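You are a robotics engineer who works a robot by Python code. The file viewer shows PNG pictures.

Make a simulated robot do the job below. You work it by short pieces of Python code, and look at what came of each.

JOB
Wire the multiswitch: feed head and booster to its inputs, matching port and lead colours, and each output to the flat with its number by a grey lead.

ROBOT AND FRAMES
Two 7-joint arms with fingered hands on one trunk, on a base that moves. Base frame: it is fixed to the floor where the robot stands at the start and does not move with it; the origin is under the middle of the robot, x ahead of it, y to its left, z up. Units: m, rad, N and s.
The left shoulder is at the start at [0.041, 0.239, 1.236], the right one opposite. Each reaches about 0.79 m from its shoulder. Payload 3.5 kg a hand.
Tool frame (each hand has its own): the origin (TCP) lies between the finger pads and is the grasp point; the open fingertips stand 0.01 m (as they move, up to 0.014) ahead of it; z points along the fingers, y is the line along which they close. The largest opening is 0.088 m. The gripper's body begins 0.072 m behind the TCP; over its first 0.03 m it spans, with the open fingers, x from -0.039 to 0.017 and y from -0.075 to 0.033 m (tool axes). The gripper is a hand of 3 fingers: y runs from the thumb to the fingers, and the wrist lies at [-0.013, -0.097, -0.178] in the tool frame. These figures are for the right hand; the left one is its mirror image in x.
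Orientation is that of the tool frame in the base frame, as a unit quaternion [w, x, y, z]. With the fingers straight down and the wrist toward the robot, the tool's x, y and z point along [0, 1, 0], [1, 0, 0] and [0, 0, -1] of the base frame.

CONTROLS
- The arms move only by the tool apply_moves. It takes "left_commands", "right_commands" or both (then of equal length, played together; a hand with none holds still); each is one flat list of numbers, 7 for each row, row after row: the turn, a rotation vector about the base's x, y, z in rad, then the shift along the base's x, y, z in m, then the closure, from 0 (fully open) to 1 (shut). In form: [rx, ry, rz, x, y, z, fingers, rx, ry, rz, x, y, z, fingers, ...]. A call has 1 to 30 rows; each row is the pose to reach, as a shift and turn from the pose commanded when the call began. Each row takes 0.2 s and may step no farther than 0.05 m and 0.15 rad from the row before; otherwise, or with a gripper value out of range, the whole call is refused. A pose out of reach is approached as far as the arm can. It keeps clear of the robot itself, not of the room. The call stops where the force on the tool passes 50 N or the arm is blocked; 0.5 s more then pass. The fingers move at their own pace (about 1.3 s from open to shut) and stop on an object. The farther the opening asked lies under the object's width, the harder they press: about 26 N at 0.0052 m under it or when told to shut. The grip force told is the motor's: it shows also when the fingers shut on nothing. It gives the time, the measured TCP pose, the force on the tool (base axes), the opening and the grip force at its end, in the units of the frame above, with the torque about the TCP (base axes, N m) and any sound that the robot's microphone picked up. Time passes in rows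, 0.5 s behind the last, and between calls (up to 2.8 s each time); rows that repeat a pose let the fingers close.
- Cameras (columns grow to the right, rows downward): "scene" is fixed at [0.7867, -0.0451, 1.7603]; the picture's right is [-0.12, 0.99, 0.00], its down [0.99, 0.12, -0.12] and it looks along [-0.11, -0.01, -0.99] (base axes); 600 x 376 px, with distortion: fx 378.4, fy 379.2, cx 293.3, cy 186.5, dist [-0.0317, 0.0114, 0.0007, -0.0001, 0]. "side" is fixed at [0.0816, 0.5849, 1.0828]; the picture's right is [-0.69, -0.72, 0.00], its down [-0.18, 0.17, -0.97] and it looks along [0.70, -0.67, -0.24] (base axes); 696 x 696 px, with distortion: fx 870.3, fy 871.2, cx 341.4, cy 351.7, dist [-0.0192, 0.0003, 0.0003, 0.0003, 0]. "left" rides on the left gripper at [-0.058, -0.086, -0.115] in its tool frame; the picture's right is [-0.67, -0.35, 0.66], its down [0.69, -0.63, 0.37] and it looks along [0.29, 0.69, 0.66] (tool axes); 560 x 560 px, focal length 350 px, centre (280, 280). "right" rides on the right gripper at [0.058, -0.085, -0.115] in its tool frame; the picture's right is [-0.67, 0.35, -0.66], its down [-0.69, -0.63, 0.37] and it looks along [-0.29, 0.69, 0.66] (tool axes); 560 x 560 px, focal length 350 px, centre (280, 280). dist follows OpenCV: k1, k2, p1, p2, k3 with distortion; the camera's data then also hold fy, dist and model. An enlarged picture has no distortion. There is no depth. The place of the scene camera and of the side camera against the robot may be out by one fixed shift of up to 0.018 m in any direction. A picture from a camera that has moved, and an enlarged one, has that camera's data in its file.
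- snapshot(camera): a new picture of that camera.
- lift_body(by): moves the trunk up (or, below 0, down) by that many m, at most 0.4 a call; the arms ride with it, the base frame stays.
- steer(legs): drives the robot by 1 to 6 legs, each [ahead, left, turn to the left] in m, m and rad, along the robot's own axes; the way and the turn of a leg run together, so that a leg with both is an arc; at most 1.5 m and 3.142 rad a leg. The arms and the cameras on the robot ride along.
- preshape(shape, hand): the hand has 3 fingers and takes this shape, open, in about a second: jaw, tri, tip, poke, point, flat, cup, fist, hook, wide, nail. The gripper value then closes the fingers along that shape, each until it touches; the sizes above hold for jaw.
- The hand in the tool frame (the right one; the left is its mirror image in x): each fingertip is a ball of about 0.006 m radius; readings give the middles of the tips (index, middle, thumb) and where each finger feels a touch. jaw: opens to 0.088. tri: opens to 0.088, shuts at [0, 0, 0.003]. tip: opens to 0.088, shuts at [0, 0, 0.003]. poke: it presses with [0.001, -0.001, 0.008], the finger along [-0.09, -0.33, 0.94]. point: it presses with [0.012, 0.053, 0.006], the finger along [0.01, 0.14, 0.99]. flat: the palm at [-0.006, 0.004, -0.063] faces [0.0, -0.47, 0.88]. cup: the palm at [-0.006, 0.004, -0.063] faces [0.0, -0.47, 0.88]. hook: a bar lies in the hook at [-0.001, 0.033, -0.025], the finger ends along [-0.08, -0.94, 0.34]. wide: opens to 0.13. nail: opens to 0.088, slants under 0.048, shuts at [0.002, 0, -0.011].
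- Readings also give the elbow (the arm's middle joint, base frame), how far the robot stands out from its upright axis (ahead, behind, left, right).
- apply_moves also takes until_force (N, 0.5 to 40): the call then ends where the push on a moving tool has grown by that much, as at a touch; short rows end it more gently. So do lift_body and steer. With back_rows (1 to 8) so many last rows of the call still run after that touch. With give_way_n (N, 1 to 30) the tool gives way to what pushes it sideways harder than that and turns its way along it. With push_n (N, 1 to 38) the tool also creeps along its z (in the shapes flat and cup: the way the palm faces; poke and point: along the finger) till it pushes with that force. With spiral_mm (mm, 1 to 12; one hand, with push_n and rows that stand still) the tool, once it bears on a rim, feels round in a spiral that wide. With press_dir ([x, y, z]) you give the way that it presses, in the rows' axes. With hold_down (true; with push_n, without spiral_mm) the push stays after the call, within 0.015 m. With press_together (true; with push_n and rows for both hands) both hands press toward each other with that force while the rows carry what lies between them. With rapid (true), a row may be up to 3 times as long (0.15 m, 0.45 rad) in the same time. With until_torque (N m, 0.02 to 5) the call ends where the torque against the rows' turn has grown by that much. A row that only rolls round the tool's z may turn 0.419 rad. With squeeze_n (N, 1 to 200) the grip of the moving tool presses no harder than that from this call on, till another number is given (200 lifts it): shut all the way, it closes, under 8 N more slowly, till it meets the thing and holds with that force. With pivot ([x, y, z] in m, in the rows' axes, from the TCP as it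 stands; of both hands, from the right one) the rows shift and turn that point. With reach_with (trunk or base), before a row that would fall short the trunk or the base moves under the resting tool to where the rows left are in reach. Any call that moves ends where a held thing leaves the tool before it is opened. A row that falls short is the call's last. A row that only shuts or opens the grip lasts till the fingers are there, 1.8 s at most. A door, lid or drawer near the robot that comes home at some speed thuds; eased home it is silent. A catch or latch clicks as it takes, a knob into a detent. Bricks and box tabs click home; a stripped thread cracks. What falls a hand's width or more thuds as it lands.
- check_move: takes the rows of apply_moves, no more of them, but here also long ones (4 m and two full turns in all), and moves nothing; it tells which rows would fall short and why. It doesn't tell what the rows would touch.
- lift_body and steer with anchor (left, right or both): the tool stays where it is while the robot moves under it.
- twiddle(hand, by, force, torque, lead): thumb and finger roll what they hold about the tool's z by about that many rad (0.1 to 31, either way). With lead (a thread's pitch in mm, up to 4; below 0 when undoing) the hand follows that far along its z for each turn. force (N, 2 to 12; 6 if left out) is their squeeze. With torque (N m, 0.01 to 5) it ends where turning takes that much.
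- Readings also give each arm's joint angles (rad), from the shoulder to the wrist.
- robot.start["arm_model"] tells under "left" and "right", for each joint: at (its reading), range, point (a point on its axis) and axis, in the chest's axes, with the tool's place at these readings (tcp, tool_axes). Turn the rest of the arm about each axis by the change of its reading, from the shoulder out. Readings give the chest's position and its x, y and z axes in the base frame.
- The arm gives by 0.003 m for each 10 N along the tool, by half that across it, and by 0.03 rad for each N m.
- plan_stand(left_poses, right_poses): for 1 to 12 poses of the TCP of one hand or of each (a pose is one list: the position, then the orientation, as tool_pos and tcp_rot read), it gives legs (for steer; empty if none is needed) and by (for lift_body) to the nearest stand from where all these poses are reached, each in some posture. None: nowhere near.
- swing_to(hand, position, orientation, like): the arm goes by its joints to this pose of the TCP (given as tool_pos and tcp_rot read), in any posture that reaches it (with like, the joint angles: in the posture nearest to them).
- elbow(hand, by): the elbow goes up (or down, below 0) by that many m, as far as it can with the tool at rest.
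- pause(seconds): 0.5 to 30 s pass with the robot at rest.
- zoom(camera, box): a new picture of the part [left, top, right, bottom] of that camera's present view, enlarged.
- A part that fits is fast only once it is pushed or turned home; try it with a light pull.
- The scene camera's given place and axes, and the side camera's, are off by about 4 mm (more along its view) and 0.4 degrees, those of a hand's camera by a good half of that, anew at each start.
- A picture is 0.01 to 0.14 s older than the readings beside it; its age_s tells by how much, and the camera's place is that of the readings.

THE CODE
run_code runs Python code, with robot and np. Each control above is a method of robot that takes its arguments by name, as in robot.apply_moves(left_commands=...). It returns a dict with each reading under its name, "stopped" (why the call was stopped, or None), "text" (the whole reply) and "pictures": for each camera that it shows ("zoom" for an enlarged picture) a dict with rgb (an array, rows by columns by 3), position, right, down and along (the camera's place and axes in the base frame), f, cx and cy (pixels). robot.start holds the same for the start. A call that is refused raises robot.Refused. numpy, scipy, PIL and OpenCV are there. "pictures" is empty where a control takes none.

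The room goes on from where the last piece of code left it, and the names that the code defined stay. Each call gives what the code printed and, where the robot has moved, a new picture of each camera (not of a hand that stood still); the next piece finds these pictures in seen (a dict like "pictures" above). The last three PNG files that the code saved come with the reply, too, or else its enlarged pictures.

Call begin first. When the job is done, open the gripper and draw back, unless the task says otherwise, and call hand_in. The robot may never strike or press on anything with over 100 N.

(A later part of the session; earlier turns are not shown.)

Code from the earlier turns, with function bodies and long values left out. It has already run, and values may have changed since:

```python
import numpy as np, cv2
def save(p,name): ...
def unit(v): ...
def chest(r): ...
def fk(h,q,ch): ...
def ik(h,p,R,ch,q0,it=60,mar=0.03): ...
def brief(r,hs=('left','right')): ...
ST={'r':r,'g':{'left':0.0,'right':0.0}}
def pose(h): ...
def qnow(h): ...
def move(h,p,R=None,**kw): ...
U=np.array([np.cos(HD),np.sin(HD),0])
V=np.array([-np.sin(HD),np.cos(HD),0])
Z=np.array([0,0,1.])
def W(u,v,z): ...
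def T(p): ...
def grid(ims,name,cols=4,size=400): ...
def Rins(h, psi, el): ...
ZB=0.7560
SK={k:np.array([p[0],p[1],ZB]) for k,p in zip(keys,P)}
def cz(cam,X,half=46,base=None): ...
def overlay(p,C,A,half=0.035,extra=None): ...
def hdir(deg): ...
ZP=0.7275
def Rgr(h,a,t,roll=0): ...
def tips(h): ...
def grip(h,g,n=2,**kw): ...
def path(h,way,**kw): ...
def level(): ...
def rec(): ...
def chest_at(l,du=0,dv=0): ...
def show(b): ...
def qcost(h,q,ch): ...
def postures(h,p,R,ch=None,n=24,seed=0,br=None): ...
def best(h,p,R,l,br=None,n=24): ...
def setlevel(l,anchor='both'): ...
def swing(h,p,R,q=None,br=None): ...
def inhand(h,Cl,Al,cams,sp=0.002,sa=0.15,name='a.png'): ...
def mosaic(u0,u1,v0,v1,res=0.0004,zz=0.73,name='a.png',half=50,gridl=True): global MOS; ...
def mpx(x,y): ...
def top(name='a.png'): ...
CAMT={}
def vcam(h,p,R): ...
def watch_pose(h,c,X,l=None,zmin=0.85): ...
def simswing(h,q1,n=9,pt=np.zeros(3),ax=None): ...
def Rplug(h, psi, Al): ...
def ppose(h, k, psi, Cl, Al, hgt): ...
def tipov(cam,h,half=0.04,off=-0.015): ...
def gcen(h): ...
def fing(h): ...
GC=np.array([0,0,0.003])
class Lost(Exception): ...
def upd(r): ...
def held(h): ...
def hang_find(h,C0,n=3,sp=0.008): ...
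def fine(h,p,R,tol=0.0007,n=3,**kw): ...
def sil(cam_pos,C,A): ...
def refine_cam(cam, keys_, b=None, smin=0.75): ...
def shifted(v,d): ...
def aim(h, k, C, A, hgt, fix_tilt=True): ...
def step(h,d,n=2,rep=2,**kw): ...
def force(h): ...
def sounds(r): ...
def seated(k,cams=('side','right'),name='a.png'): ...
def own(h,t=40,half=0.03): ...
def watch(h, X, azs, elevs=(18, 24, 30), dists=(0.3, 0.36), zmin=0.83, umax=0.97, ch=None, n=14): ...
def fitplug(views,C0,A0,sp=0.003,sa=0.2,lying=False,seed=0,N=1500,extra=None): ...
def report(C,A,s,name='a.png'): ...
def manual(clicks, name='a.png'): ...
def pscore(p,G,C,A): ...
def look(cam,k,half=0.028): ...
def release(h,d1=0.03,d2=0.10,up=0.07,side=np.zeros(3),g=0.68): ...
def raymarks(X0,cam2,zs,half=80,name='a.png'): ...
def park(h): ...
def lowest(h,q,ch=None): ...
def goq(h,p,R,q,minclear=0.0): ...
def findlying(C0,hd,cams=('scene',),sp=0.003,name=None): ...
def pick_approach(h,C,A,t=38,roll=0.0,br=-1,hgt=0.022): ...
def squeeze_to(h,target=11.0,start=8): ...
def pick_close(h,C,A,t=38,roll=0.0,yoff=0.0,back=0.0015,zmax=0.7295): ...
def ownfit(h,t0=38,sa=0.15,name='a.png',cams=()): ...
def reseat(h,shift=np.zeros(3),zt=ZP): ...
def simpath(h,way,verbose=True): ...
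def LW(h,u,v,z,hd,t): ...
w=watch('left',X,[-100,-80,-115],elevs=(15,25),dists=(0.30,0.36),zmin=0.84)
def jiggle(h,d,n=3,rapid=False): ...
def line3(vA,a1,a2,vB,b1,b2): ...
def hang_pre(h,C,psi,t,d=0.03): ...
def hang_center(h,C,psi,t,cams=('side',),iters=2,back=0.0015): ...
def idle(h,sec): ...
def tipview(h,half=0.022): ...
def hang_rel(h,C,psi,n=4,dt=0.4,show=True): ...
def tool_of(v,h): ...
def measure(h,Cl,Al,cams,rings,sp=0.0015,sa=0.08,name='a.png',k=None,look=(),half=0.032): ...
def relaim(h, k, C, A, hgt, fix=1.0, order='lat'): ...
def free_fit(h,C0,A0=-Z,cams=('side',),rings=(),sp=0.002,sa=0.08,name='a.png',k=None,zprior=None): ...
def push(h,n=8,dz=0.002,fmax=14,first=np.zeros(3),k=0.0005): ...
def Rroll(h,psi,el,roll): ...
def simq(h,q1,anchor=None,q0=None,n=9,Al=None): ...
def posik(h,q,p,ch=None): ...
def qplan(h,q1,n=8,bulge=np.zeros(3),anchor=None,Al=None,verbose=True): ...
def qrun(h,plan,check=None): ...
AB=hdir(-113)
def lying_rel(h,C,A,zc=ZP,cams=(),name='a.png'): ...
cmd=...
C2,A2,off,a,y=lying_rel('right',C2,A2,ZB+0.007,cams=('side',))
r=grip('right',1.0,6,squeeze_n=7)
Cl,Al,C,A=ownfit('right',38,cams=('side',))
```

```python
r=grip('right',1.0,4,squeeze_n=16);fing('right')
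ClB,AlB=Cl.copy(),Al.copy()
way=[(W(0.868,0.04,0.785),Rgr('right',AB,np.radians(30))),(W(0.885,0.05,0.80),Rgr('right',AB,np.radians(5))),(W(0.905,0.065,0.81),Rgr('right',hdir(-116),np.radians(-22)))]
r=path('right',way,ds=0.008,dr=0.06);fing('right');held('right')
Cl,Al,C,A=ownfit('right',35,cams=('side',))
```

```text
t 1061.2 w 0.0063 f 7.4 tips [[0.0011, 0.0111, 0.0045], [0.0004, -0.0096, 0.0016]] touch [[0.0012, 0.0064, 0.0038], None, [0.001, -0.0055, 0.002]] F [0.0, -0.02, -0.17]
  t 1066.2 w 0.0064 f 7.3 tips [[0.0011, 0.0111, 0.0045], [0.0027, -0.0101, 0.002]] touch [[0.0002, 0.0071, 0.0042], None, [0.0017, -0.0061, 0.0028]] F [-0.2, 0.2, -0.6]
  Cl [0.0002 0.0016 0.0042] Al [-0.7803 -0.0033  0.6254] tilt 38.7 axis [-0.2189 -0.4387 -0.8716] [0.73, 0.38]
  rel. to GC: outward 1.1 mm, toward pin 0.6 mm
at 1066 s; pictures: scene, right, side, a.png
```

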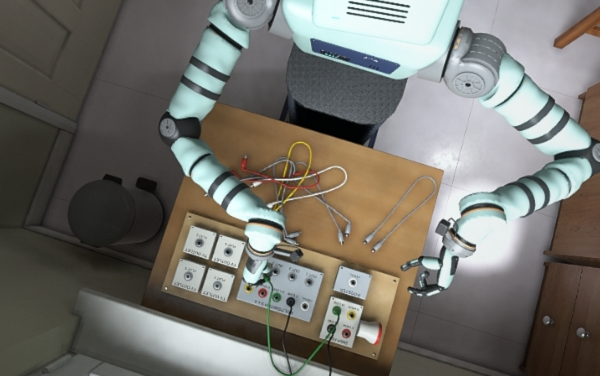

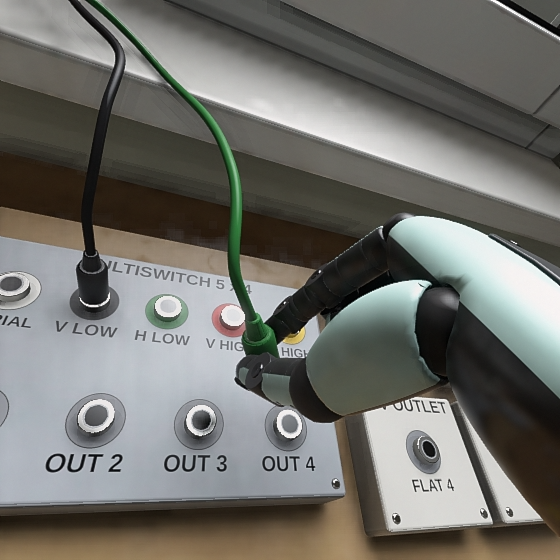

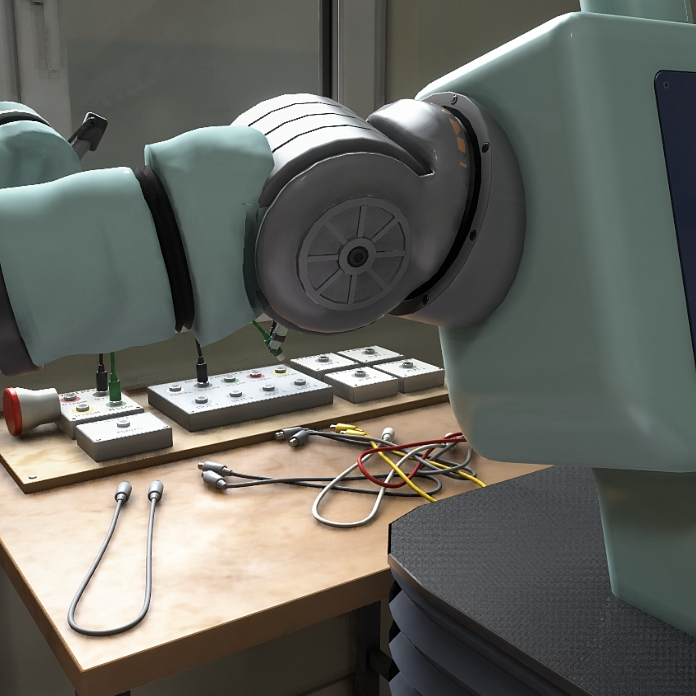

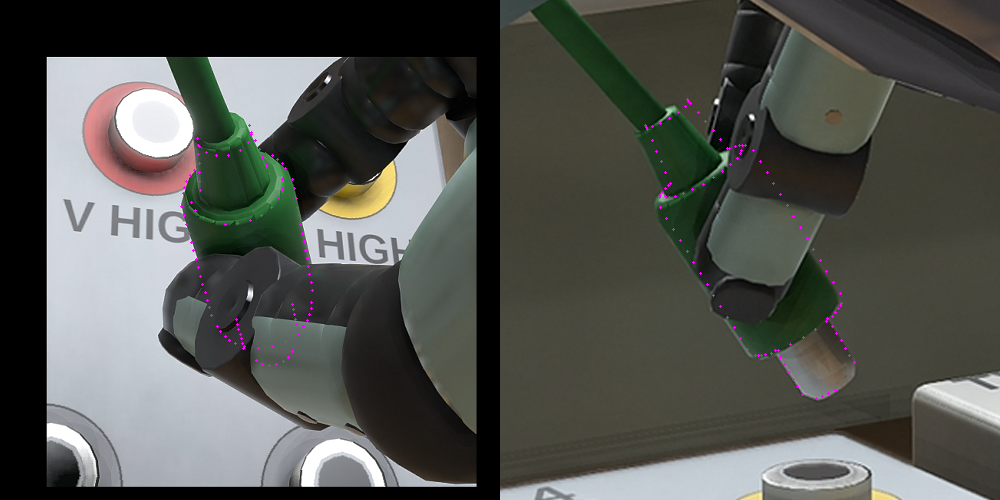

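```python
ClB=np.array([-0.0003,0.0003,0.003]);AlB=unit(np.array([-0.80,0,0.60]))
pp,Rp=ppose('right','Mgrn',1.0,ClB,AlB,0.015)
r=path('right',[(W(0.935,0.088,0.81),Rp),(pp,Rp)],ds=0.008,dr=0.06);fing('right');held('right');brief(r,('right',))
w=watch('left',SK['Mgrn']+0.012*Z,[-65,-60,-70],elevs=(20,26,32),dists=(0.28,0.34),zmin=0.84,umax=0.90)
print(round(w[0],2),T(w[1]),np.round(w[3],2),w[4],'cam',T(w[1]+w[2]@CAMT['left'][0]),'elbow',T(fk('left',w[3],chest(ST['r']))[2][3]))
upd(robot.pause(seconds=0.5))
Cl,Al,C,A=measure('right',ClB,AlB,['right','side'],['O1','O2','O3','Mwht'],k='Mgrn')
```

```text
t 1069.7 w 0.0063 f 6.7 tips [[0.0011, 0.0111, 0.0045], [0.0027, -0.0101, 0.002]] touch [[0.0006, 0.0072, 0.0038], None, [0.0017, -0.006, 0.003]] F [0.2, 0.0, -0.4]
stopped: None | base [0.259, 0.0597, -0.177] chest [0.3168, 0.0526, 1.0436] out [0.729, 0.242, 0.595, 0.377]
  right [0.956, -0.0663, 0.7973] [-0.178, 0.82, 0.355, 0.412] F [0.2, 0.0, -0.4] w 0.0063 6.7 elbow [0.5681, -0.3046, 0.8941] q [1.213, 0.524, -0.934, 1.436, 0.447, -1.077, 2.494]
Traceback (most recent call last):
  File "code153", line 4, in <module>
    w=watch('left',SK['Mgrn']+0.012*Z,[-65,-60,-70],elevs=(20,26,32),dists=(0.28,0.34),zmin=0.84,umax=0.90)
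  File "code68", line 19, in watch
    res.sort(key=lambda x:x[0]);return res[0]
                                       ~~~^^^
IndexError: list index out of range
at 1070 s; pictures: scene, right, side
```

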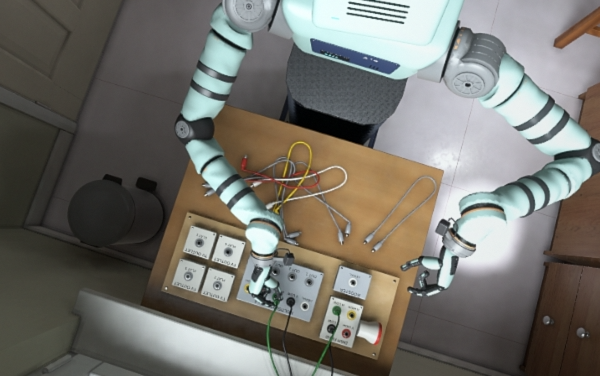

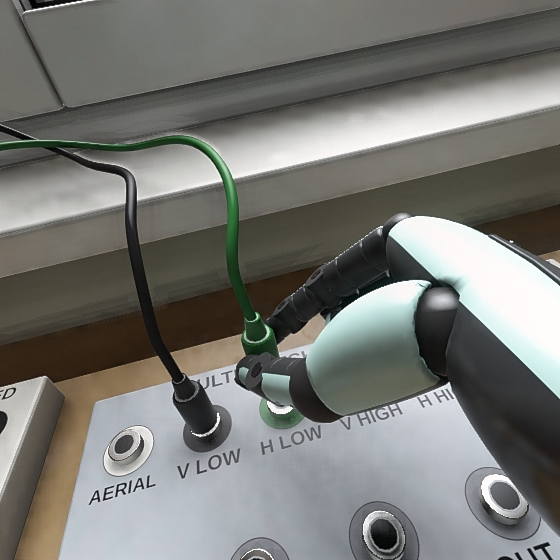

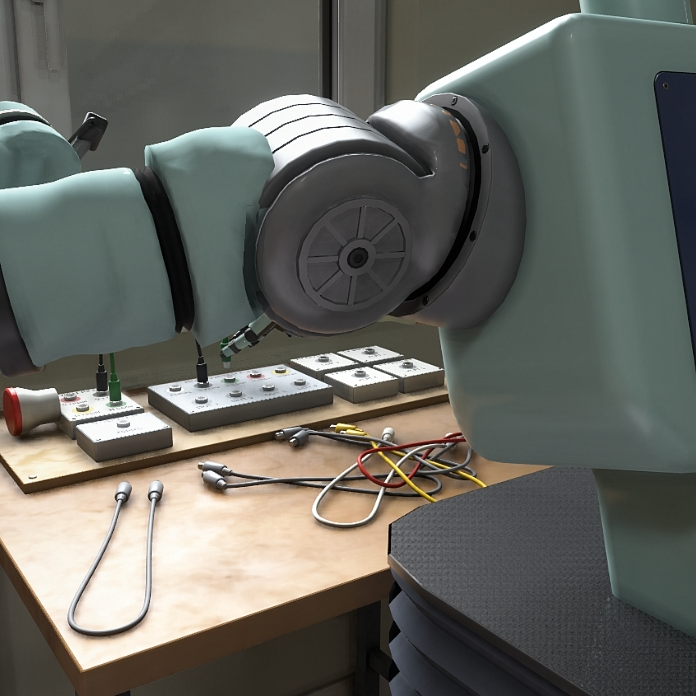

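```python
upd(robot.pause(seconds=0.5))
Cl,Al,C,A=measure('right',ClB,AlB,['right','side'],['O1','O2','O3','Mwht'],k='Mgrn')
for azs in ([-70],[-62],[-110]):
  try:
    w=watch('left',SK['Mgrn']+0.012*Z,azs,elevs=(22,28,34),dists=(0.34,0.42),zmin=0.84,umax=0.95)
    print(round(w[0],2),T(w[1]),np.round(w[3],2),w[4],'cam',T(w[1]+w[2]@CAMT['left'][0]),'elbow',T(fk('left',w[3],chest(ST['r']))[2][3]))
    if azs==[-70]: w70=w
  except Exception as e: print(azs,e)
```

```text
right shift [ 0.3 -0.2  0.1] ['Mwht']
  Cl [0.0007 0.0003 0.0024] Al [-0.8145 -0.0051  0.5802] tilt 35.5 axis [-0.0158 -0.0135 -0.9998] [0.78, 0.51]
  tip - socket (mm) [ 1.4  3.1 13. ]
  rel. to GC: outward -0.1 mm, toward pin -1.0 mm
1.13 [0.8825 0.3795 0.8419] [ 1.12  0.89 -0.35  0.95  2.34 -1.69  0.24] (-70, 28, 0.42, np.float64(-2.12), np.float64(0.84)) cam [0.8259 0.4559 0.9652] elbow [0.5813 0.5242 0.9391]
1.07 [0.8453 0.3671 0.8419] [ 0.88  1.   -0.28  1.37  2.21 -1.43  0.43] (-62, 28, 0.42, np.float64(-1.98), np.float64(0.84)) cam [0.7787 0.4349 0.9652] elbow [0.5276 0.5648 0.9169]
[-110] list index out of range
at 1070 s; pictures: scene, side, a.png
```

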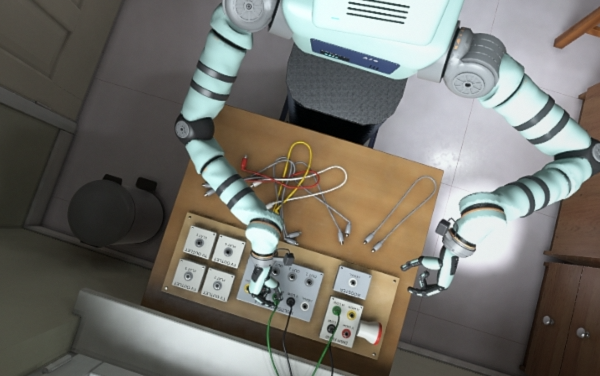

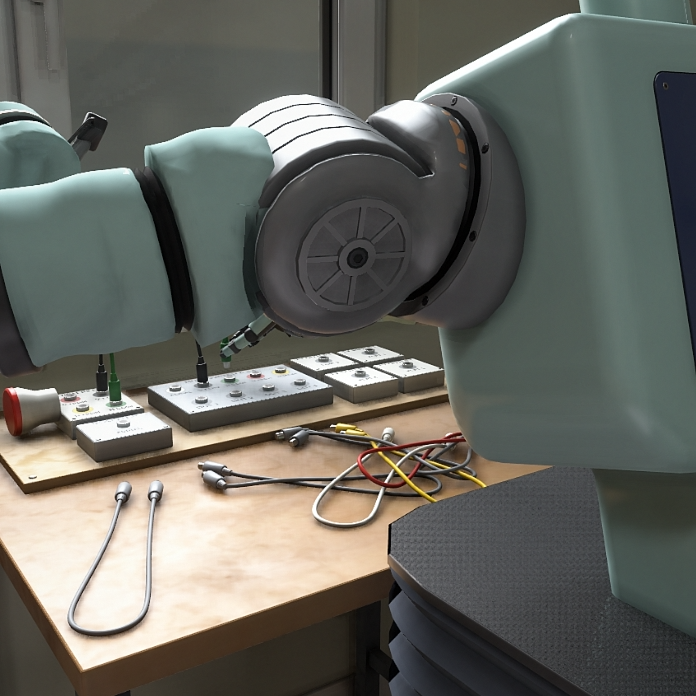

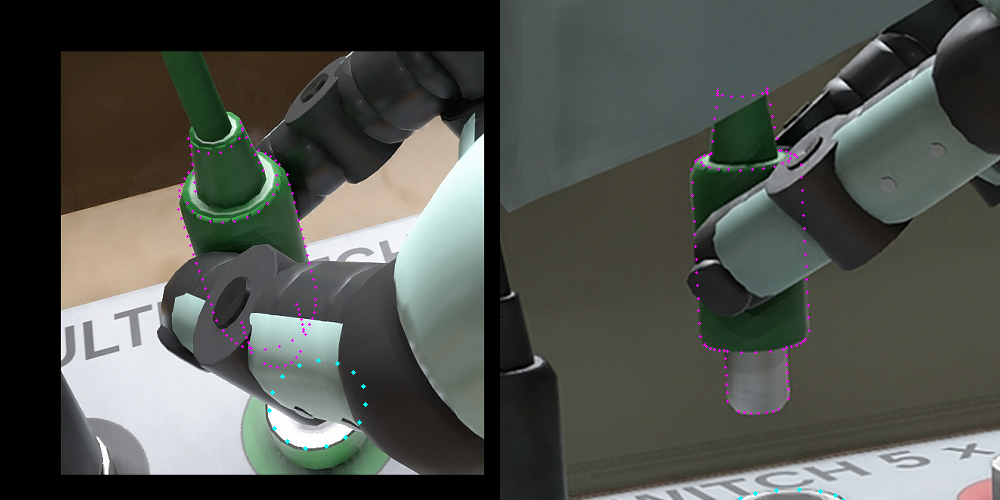

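```python
relaim('right','Mgrn',C,A,0.003)
upd(robot.pause(seconds=0.5))
Cl,Al,C,A=measure('right',Cl,Al,['right','side'],['O2','O3','Mwht','Mred'],k='Mgrn')
```

```text
moved [ -1.7  -3.4 -10.1] F [ 0.1 -0.1 -0.1] None
  right shift [0.1 0.5 0.3] ['Mwht']
  Cl [0.0003 0.0014 0.0039] Al [-0.8161 -0.0267  0.5774] tilt 35.3 axis [-0.0245  0.0077 -0.9997] [0.73, 0.57]
  tip - socket (mm) [-0.  -0.7  3.4]
  rel. to GC: outward 0.9 mm, toward pin 0.2 mm
at 1072 s; pictures: scene, right, side, a.png
```

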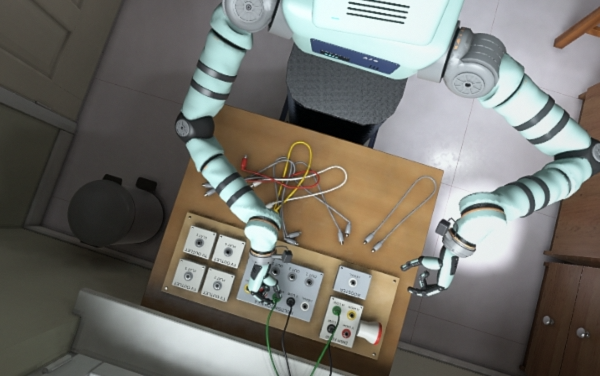

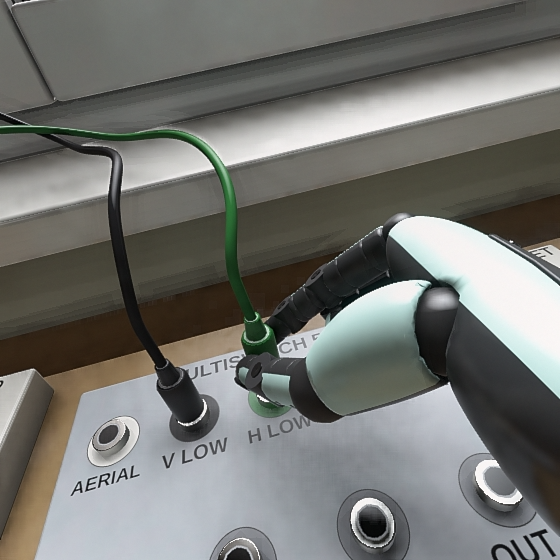

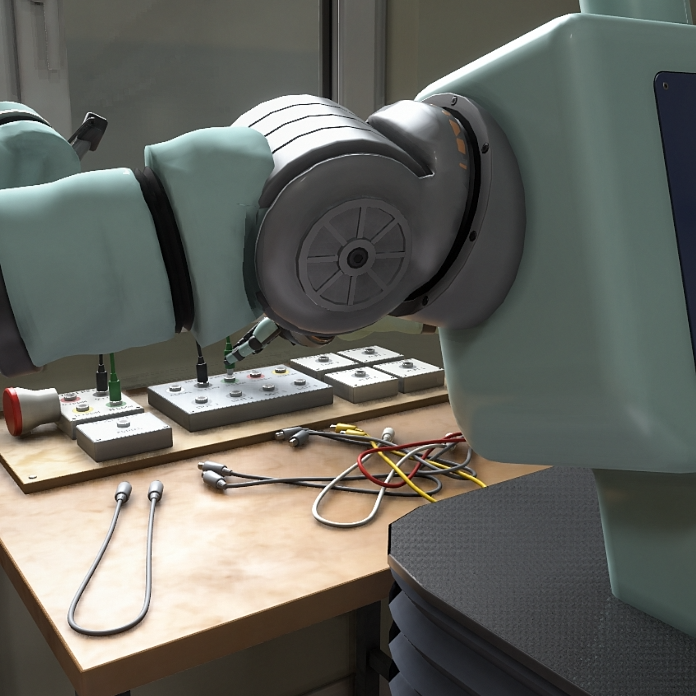

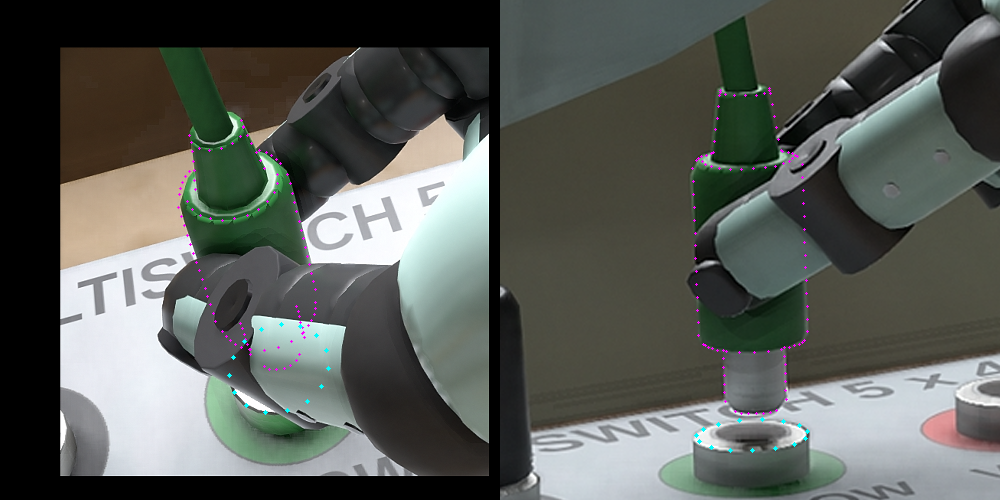

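```python
r=grip('right',1.0,2,squeeze_n=11);fing('right')
step('right',0.0003*U+0.0005*V-0.002*Z)
ok=push('right',3,dz=0.0018,fmax=5,k=0.0005)
Cl,Al,C,A=measure('right',Cl,Al,['right','side'],['O2','O3','Mwht','Mred'],k='Mgrn')
```

```text
t 1072.9 w 0.0072 f 4.8 tips [[-0.0006, 0.0111, 0.0038], [0.0015, -0.011, 0.0017]] touch [[0.0, 0.0075, 0.0038], None, [0.0017, -0.0059, 0.0021]] F [0.17, 0.24, 0.0]
  0 dz -1.9 F [ 0.6 -0.1  0.5] w 0.0051 f 5.1 [] 
  1 dz -5.2 F [ 0.2 -0.1  2.4] w 0.0072 f 5.8 [] 
  2 dz -5.6 F [0.3 0.2 2.9] w 0.0062 f 11.1 [] 
  right shift [-0.5  1.5  0.5] ['Mwht']
  Cl [0.0004 0.002  0.0032] Al [-0.7999 -0.0169  0.5999] tilt 36.9 axis [-0.      0.0251 -0.9997] [0.74, 0.58]
  tip - socket (mm) [ 2.  -0.7 -2.3]
  rel. to GC: outward 0.4 mm, toward pin -0.2 mm
at 1077 s; pictures: scene, right, side, a.png
```

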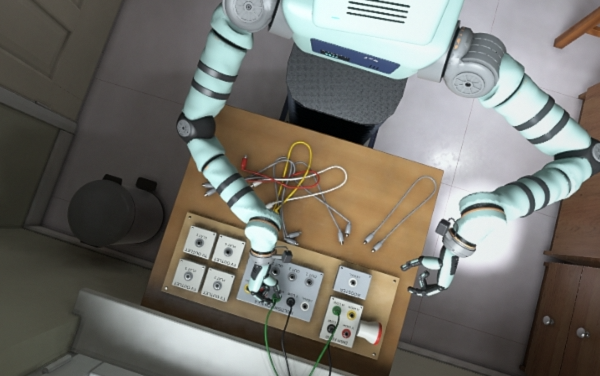

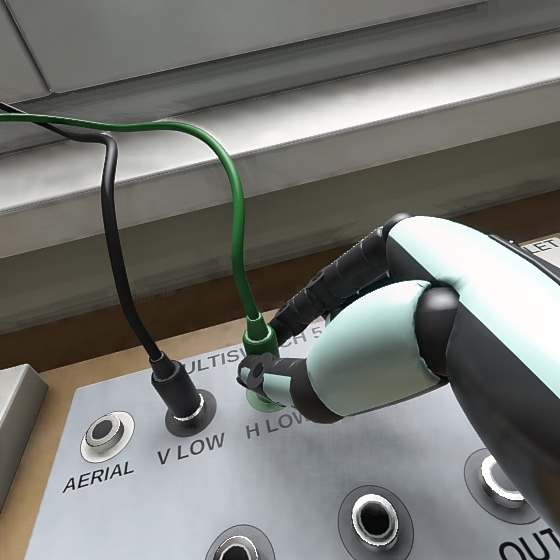

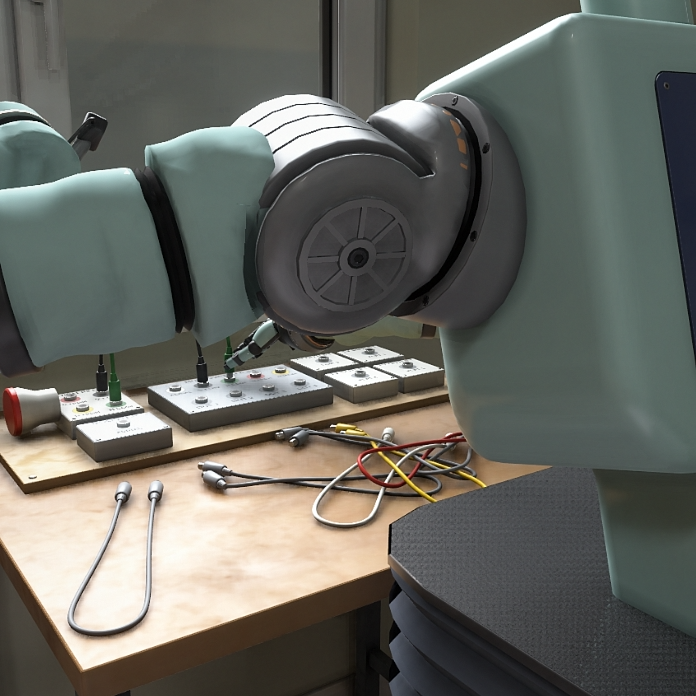

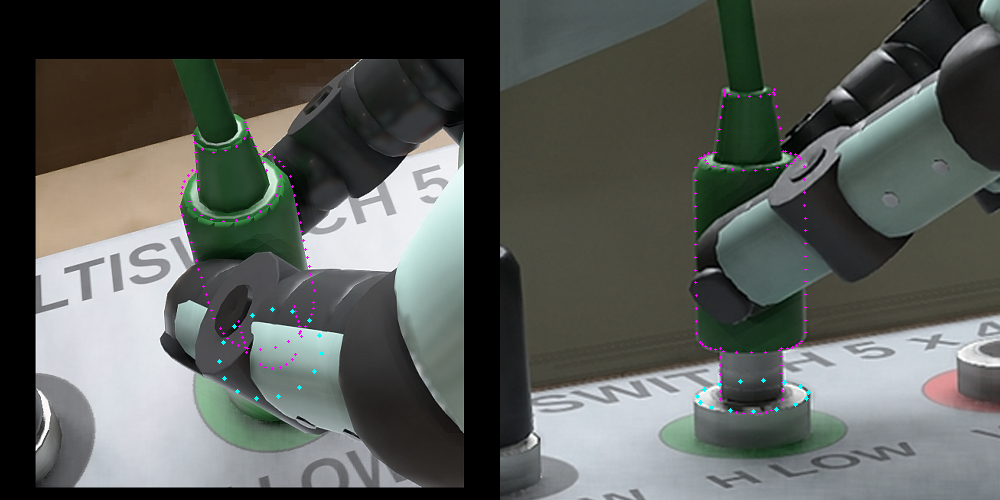

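```python
ok=push('right',7,dz=0.0018,fmax=14);print(ok)
grid([look('right','Mgrn'),look('side','Mgrn')],'a.png',2,500)
```

```text
0 dz 0.6 F [ 0.5 -0.2  5.7] w 0.0057 f 10.9 [] 
  1 dz -0.5 F [ 0.6 -0.2  6. ] w 0.0057 f 11.5 [] 
  2 dz -1.8 F [-1.   0.6  6.5] w 0.0057 f 10.7 [] 
  3 dz -1.3 F [0.1 0.2 8.3] w 0.0057 f 10.7 [] 
  4 dz -4.0 F [ 0.4 -0.1 11. ] w 0.0060 f 10.5 [] 
  5 dz -8.5 F [-1.6  0.8  9.1] w 0.0061 f 11.4 ['heard: snap'] 
True
at 1083 s; pictures: scene, right, side, a.png
```

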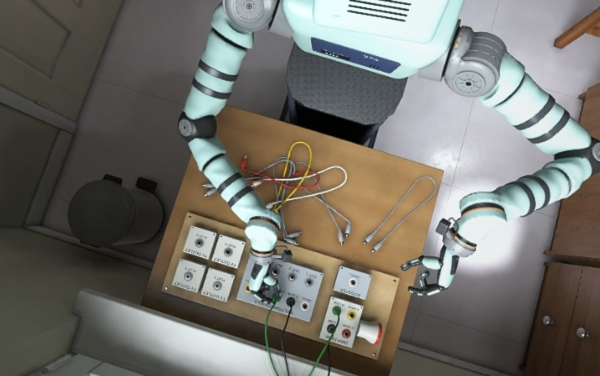

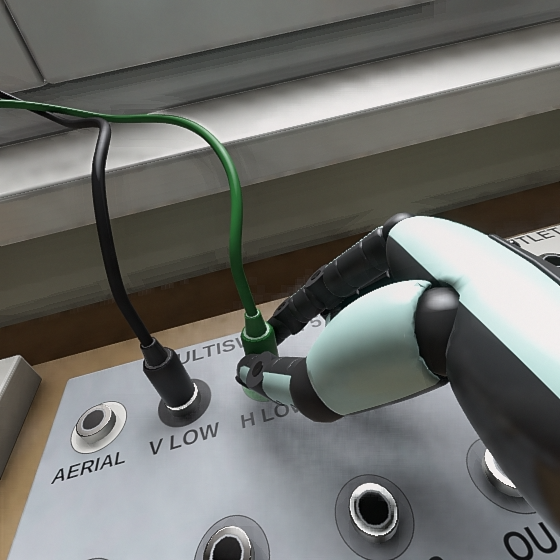

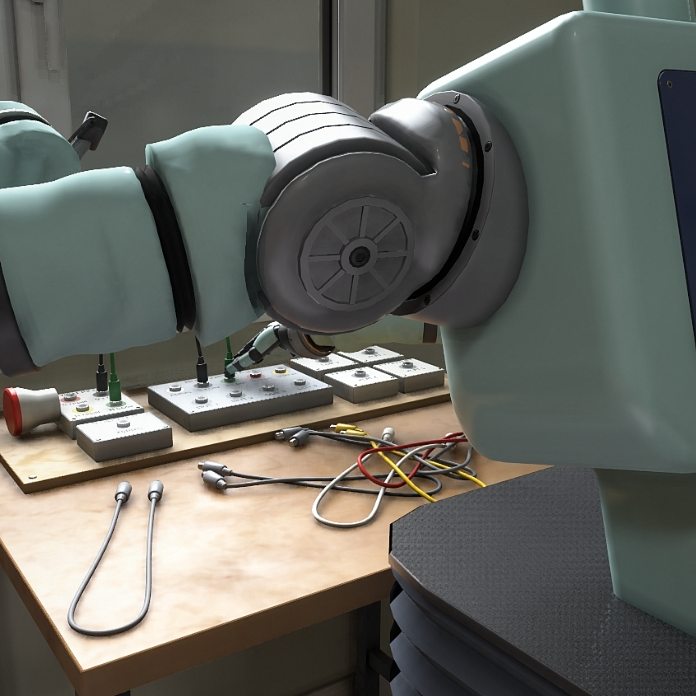

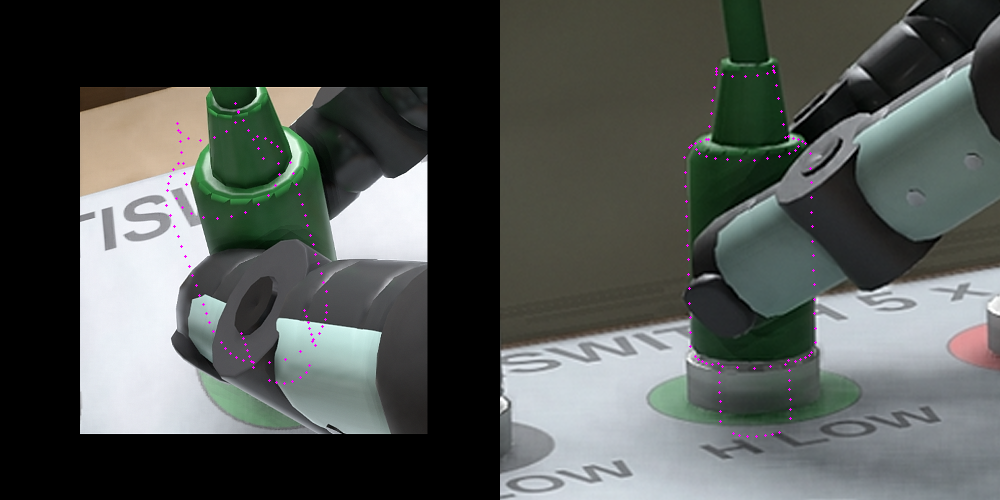

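```python
def release(h,d1=0.03,d2=0.10,up=0.07,side=np.zeros(3),g=0.68):
    step(h,0.004*Z,rep=1);ST['g'][h]=g;ST['r']=robot.apply_moves(**{h+'_commands':[0,0,0,0,0,0,g]*4})
    p,R=pose(h);back=-unit(R[:,2]*[1,1,0])
    r=path(h,[(p+d1*back+0.012*Z,R),(p+d2*back+up*Z+side,R)],ds=0.012);print('released',np.round(force(h),1),sounds(r));return r
release('right')
seated('Mgrn',('side','right'),name='b.png')
move('right',W(0.80,-0.26,0.95),Rins('right',0.9,0.75))
r=upd(robot.lift_body(by=0.10));print(level())
mosaic(0.50,0.83,-0.20,0.42,res=0.0005,name='a.png')
```

```text
released [-0.3 -0.2  0. ] []
Mgrn offset from seated (mm) [ 1.1 -1.  -1.1] [-0.0975  0.0429 -0.9943] [0.46, 0.68]
-0.08150000000000013
at 1093 s; pictures: scene, right, left, side, b.png, a.png
```

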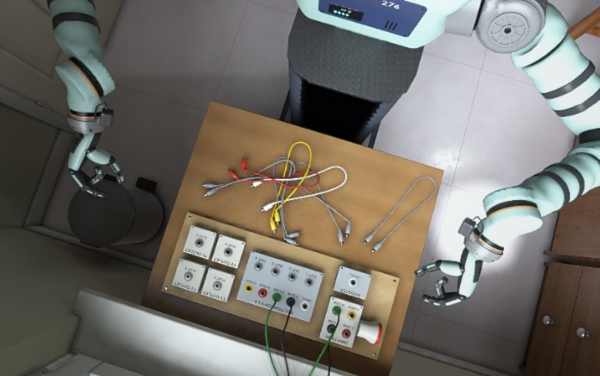

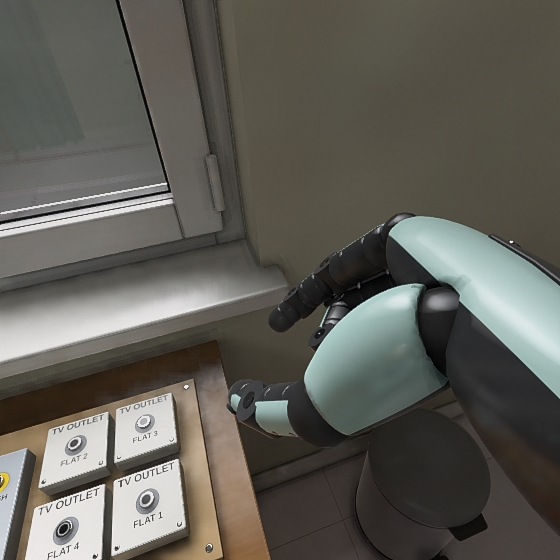

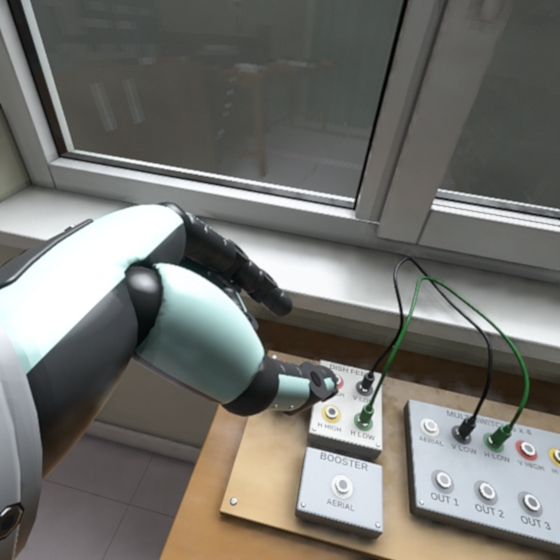

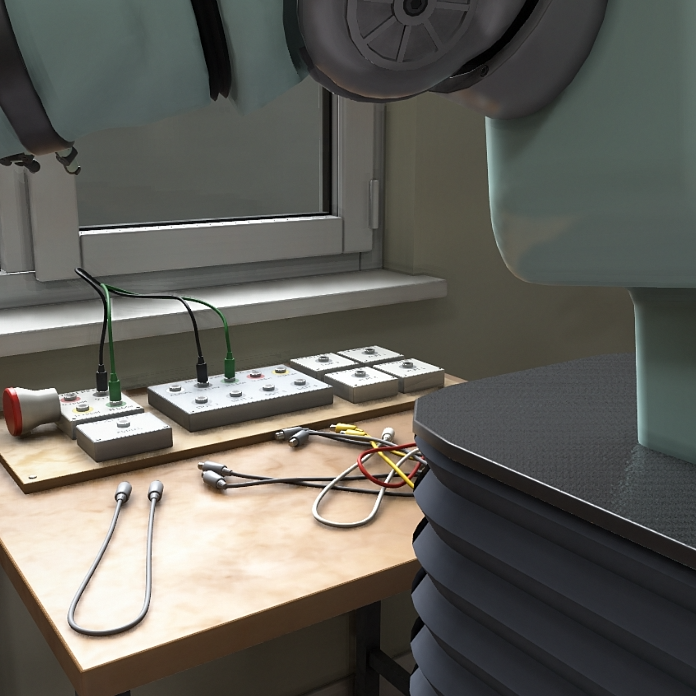

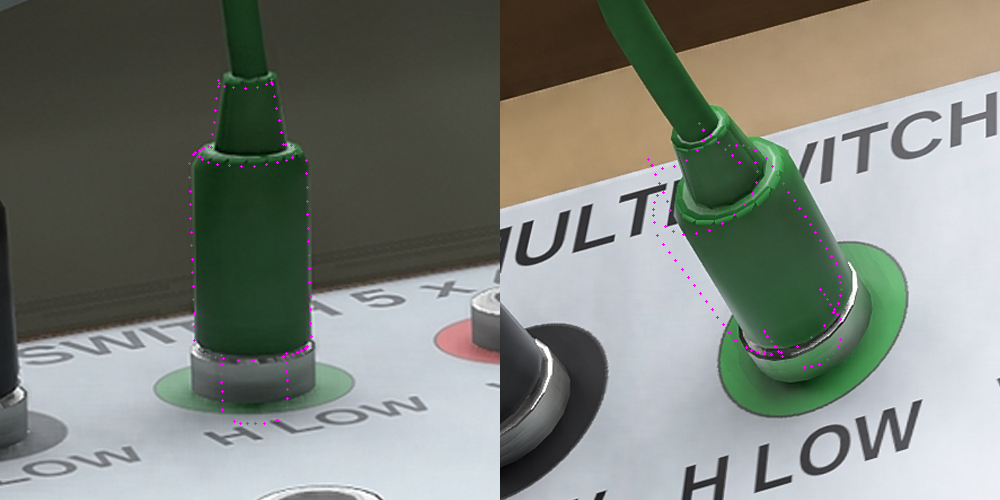

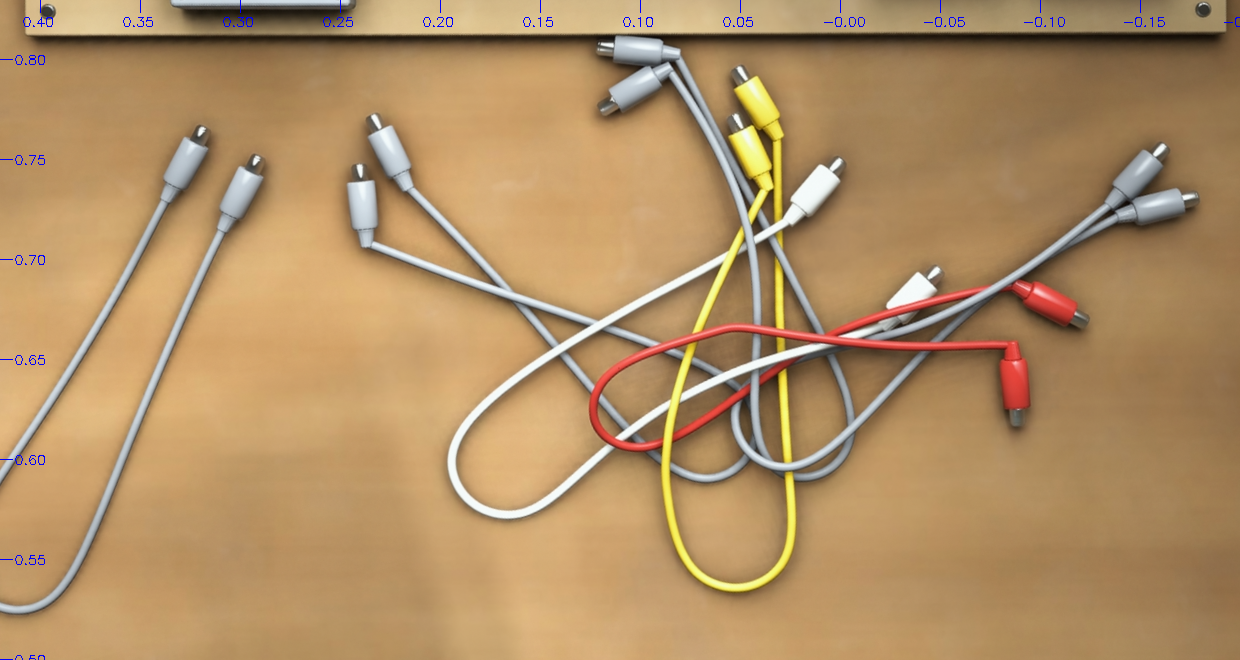

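```python
mosaic(0.57,0.76,-0.10,0.16,res=0.0002,name='a.png',gridl=False)
v=cz('side',W(0.66,0.08,0.73),90);save(v,'b.png')
```

```text
at 1093 s; pictures: a.png, b.png
```

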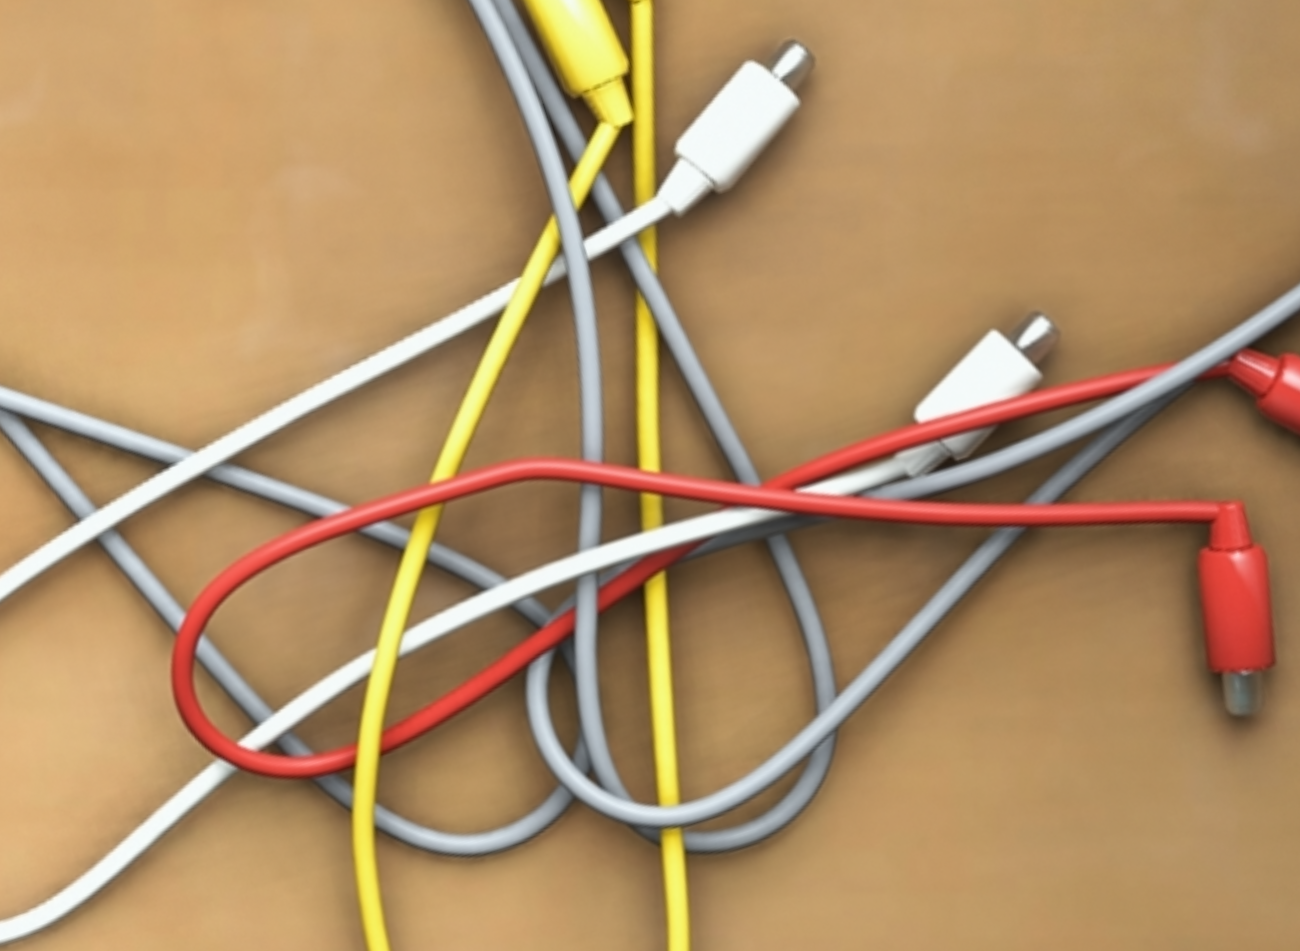

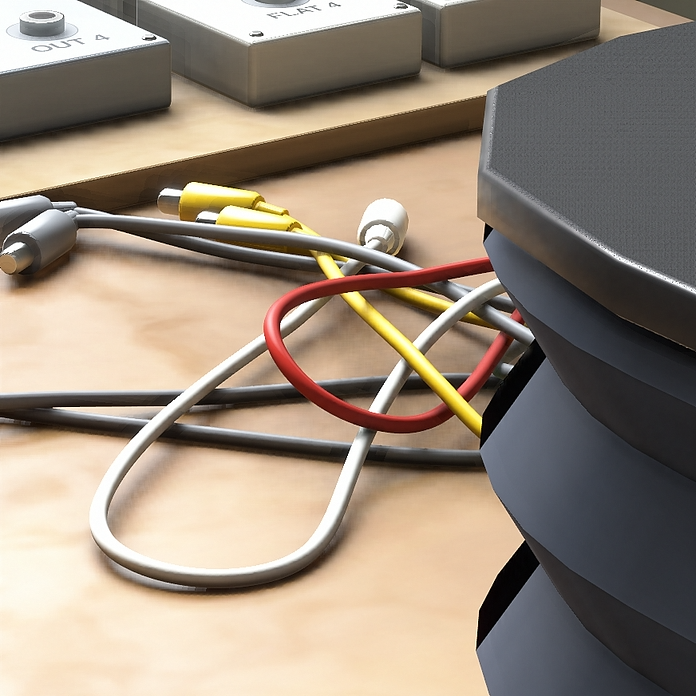

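```python
CR,AR,vw=findlying(W(0.678,-0.105,ZP),-122)
grid([overlay(v,CR,AR,0.05) for v in vw],'a.png',1,500)
Rg=Rgr('right',AR,np.radians(38))
for l in (-0.10,-0.14,-0.18):
    print(l)
    print(' pick',show(best('right',CR-Rg@GC,Rg,l,br=-1,n=16)))
    print(' top ',show(best('right',W(0.78,0.05,1.33),Rgr('right',hdir(0),np.radians(125)),l,br=-1,n=16)))
    print(' over',show(best('right',W(0.93,0.25,1.27),Rgr('right',hdir(10),np.radians(125)),l,br=-1,n=16)))
    print(' Dred',show(best('left',np.r_[SK['Dred'][:2],0.772],Rins('left',-0.8,np.radians(55)),l,br=-1,n=16)))
    print(' Mred',show(best('right',np.r_[SK['Mred'][:2],0.772],Rins('right',1.0,np.radians(37)),l,br=-1,n=16)))
    print(' grab',show(best('left',W(0.86,0.24,0.83),Rins('left',-0.8,np.radians(55)),l,br=-1,n=16)))
```

```text
lying [ 0.678  -0.1052  0.7275] -117.9 [0.59]
-0.1
 pick 0.18 q=[ 0.39  0.04 -0.44  1.63  0.08 -2.35  1.45] elbow=[ 0.4  -0.12  0.84]
 top  0.20 q=[ 1.1   0.47 -0.23  2.14  0.57 -0.84 -1.16] elbow=[ 0.58 -0.2   1.  ]
 over 0.04 q=[ 1.83  0.4  -1.37  1.05 -1.08 -0.59  1.1 ] elbow=[ 0.62 -0.1   1.18]
 Dred 0.01 q=[ 1.08  0.45 -0.77  0.77  0.53 -0.81  1.94] elbow=[0.57 0.4  0.98]
 Mred 0.02 q=[ 0.98  0.27 -0.78  0.88  0.12 -0.54  2.19] elbow=[ 0.55 -0.15  0.94]
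 grab 0.00 q=[ 0.77  0.52 -0.64  1.66  0.54 -1.54  2.3 ] elbow=[0.51 0.45 0.92]
-0.14
 pick 0.72 q=[ 1.55  0.64 -1.88  1.83  1.82 -2.31  2.79] elbow=[ 0.63 -0.2   1.05]
 top  0.22 q=[ 1.29  0.56 -0.22  2.14  0.62 -0.96 -1.03] elbow=[ 0.61 -0.21  1.  ]
 over 0.05 q=[ 2.02  0.48 -1.5   1.14 -0.84 -0.63  1.05] elbow=[ 0.63 -0.11  1.18]
 Dred 0.00 q=[ 1.05  0.54 -0.66  1.07  0.57 -1.05  1.98] elbow=[0.58 0.44 0.93]
 Mred 0.01 q=[ 1.01  0.41 -0.82  1.17  0.26 -0.76  2.27] elbow=[ 0.57 -0.18  0.91]
 grab 0.11 q=[ 0.98  0.74 -0.83  1.82  0.77 -1.67  2.56] elbow=[0.55 0.49 0.94]
-0.18
 pick 1.07 q=[ 1.75  0.7  -1.93  1.99  1.95 -2.32  2.89] elbow=[ 0.65 -0.2   1.05]
 top  0.19 q=[ 1.48  0.65 -0.23  2.13  0.7  -1.05 -0.92] elbow=[ 0.64 -0.22  1.01]
 over 0.05 q=[ 2.14  0.54 -1.47  1.2  -0.7  -0.58  0.92] elbow=[ 0.64 -0.12  1.17]
 Dred 0.01 q=[ 1.15  0.71 -0.79  1.29  0.73 -1.19  2.15] elbow=[0.6  0.47 0.92]
 Mred 0.19 q=[ 1.09  0.53 -0.85  1.38  0.38 -0.94  2.36] elbow=[ 0.59 -0.21  0.88]
 grab 0.17 q=[ 1.03  0.77 -0.74  1.94  0.89 -1.85  2.6 ] elbow=[0.57 0.49 0.9 ]
at 1093 s; pictures: a.png
```

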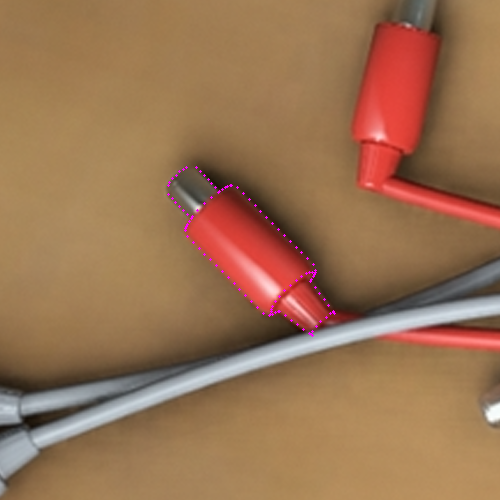

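```python
r=upd(robot.lift_body(by=float(-0.105-level())));print(level())
def pick_above(h,C,A,t=38,roll=0.0,q=None,g=0.72,hgt=0.02,elbow_z=0.93):
    Rg=Rgr(h,A,np.radians(t),roll);pg=C-Rg@GC
    grip(h,g,2)
    if q is None:
        ps=postures(h,pg+0.04*Z,Rg,br=-1);q0=qnow(h)
        b_=min(ps,key=lambda x:x[0]+0.005*np.sum((x[1]-q0)**2)+3*max(0,elbow_z-x[2][2]));print(show(b_));q=b_[1]
    q1,e=ik(h,pg+0.10*Z,Rg,chest(ST['r']),q)
    goq(h,pg+0.10*Z,Rg,q1)
    r=move(h,pg+hgt*Z,Rg,ds=0.015);upd(robot.pause(seconds=0.5));print('  q',np.round(qnow(h),2),'elbow',T(ST['r'][h+'_elbow']),'F',np.round(force(h),1))
    return lying_rel(h,C,A,C[2])
C2,A2,off,a,y=pick_above('right',CR,AR)
```

```text
-0.10230000000000006
0.51 q=[ 1.51  0.62 -1.87  1.78  1.8  -2.27  2.72] elbow=[ 0.61 -0.2   1.09]
  q [ 1.53  0.59 -1.94  1.75  1.75 -2.17  2.69] elbow [ 0.6176 -0.193   1.0844] F [ 0.1 -0.   0.1]
  plug [ 0.6796 -0.1058  0.727 ] head -116.3 [0.62] | along -0.2, toward index 0.5, below 20.8 yaw err 1.8
at 1100 s; pictures: scene, right, left, side, a.png
```

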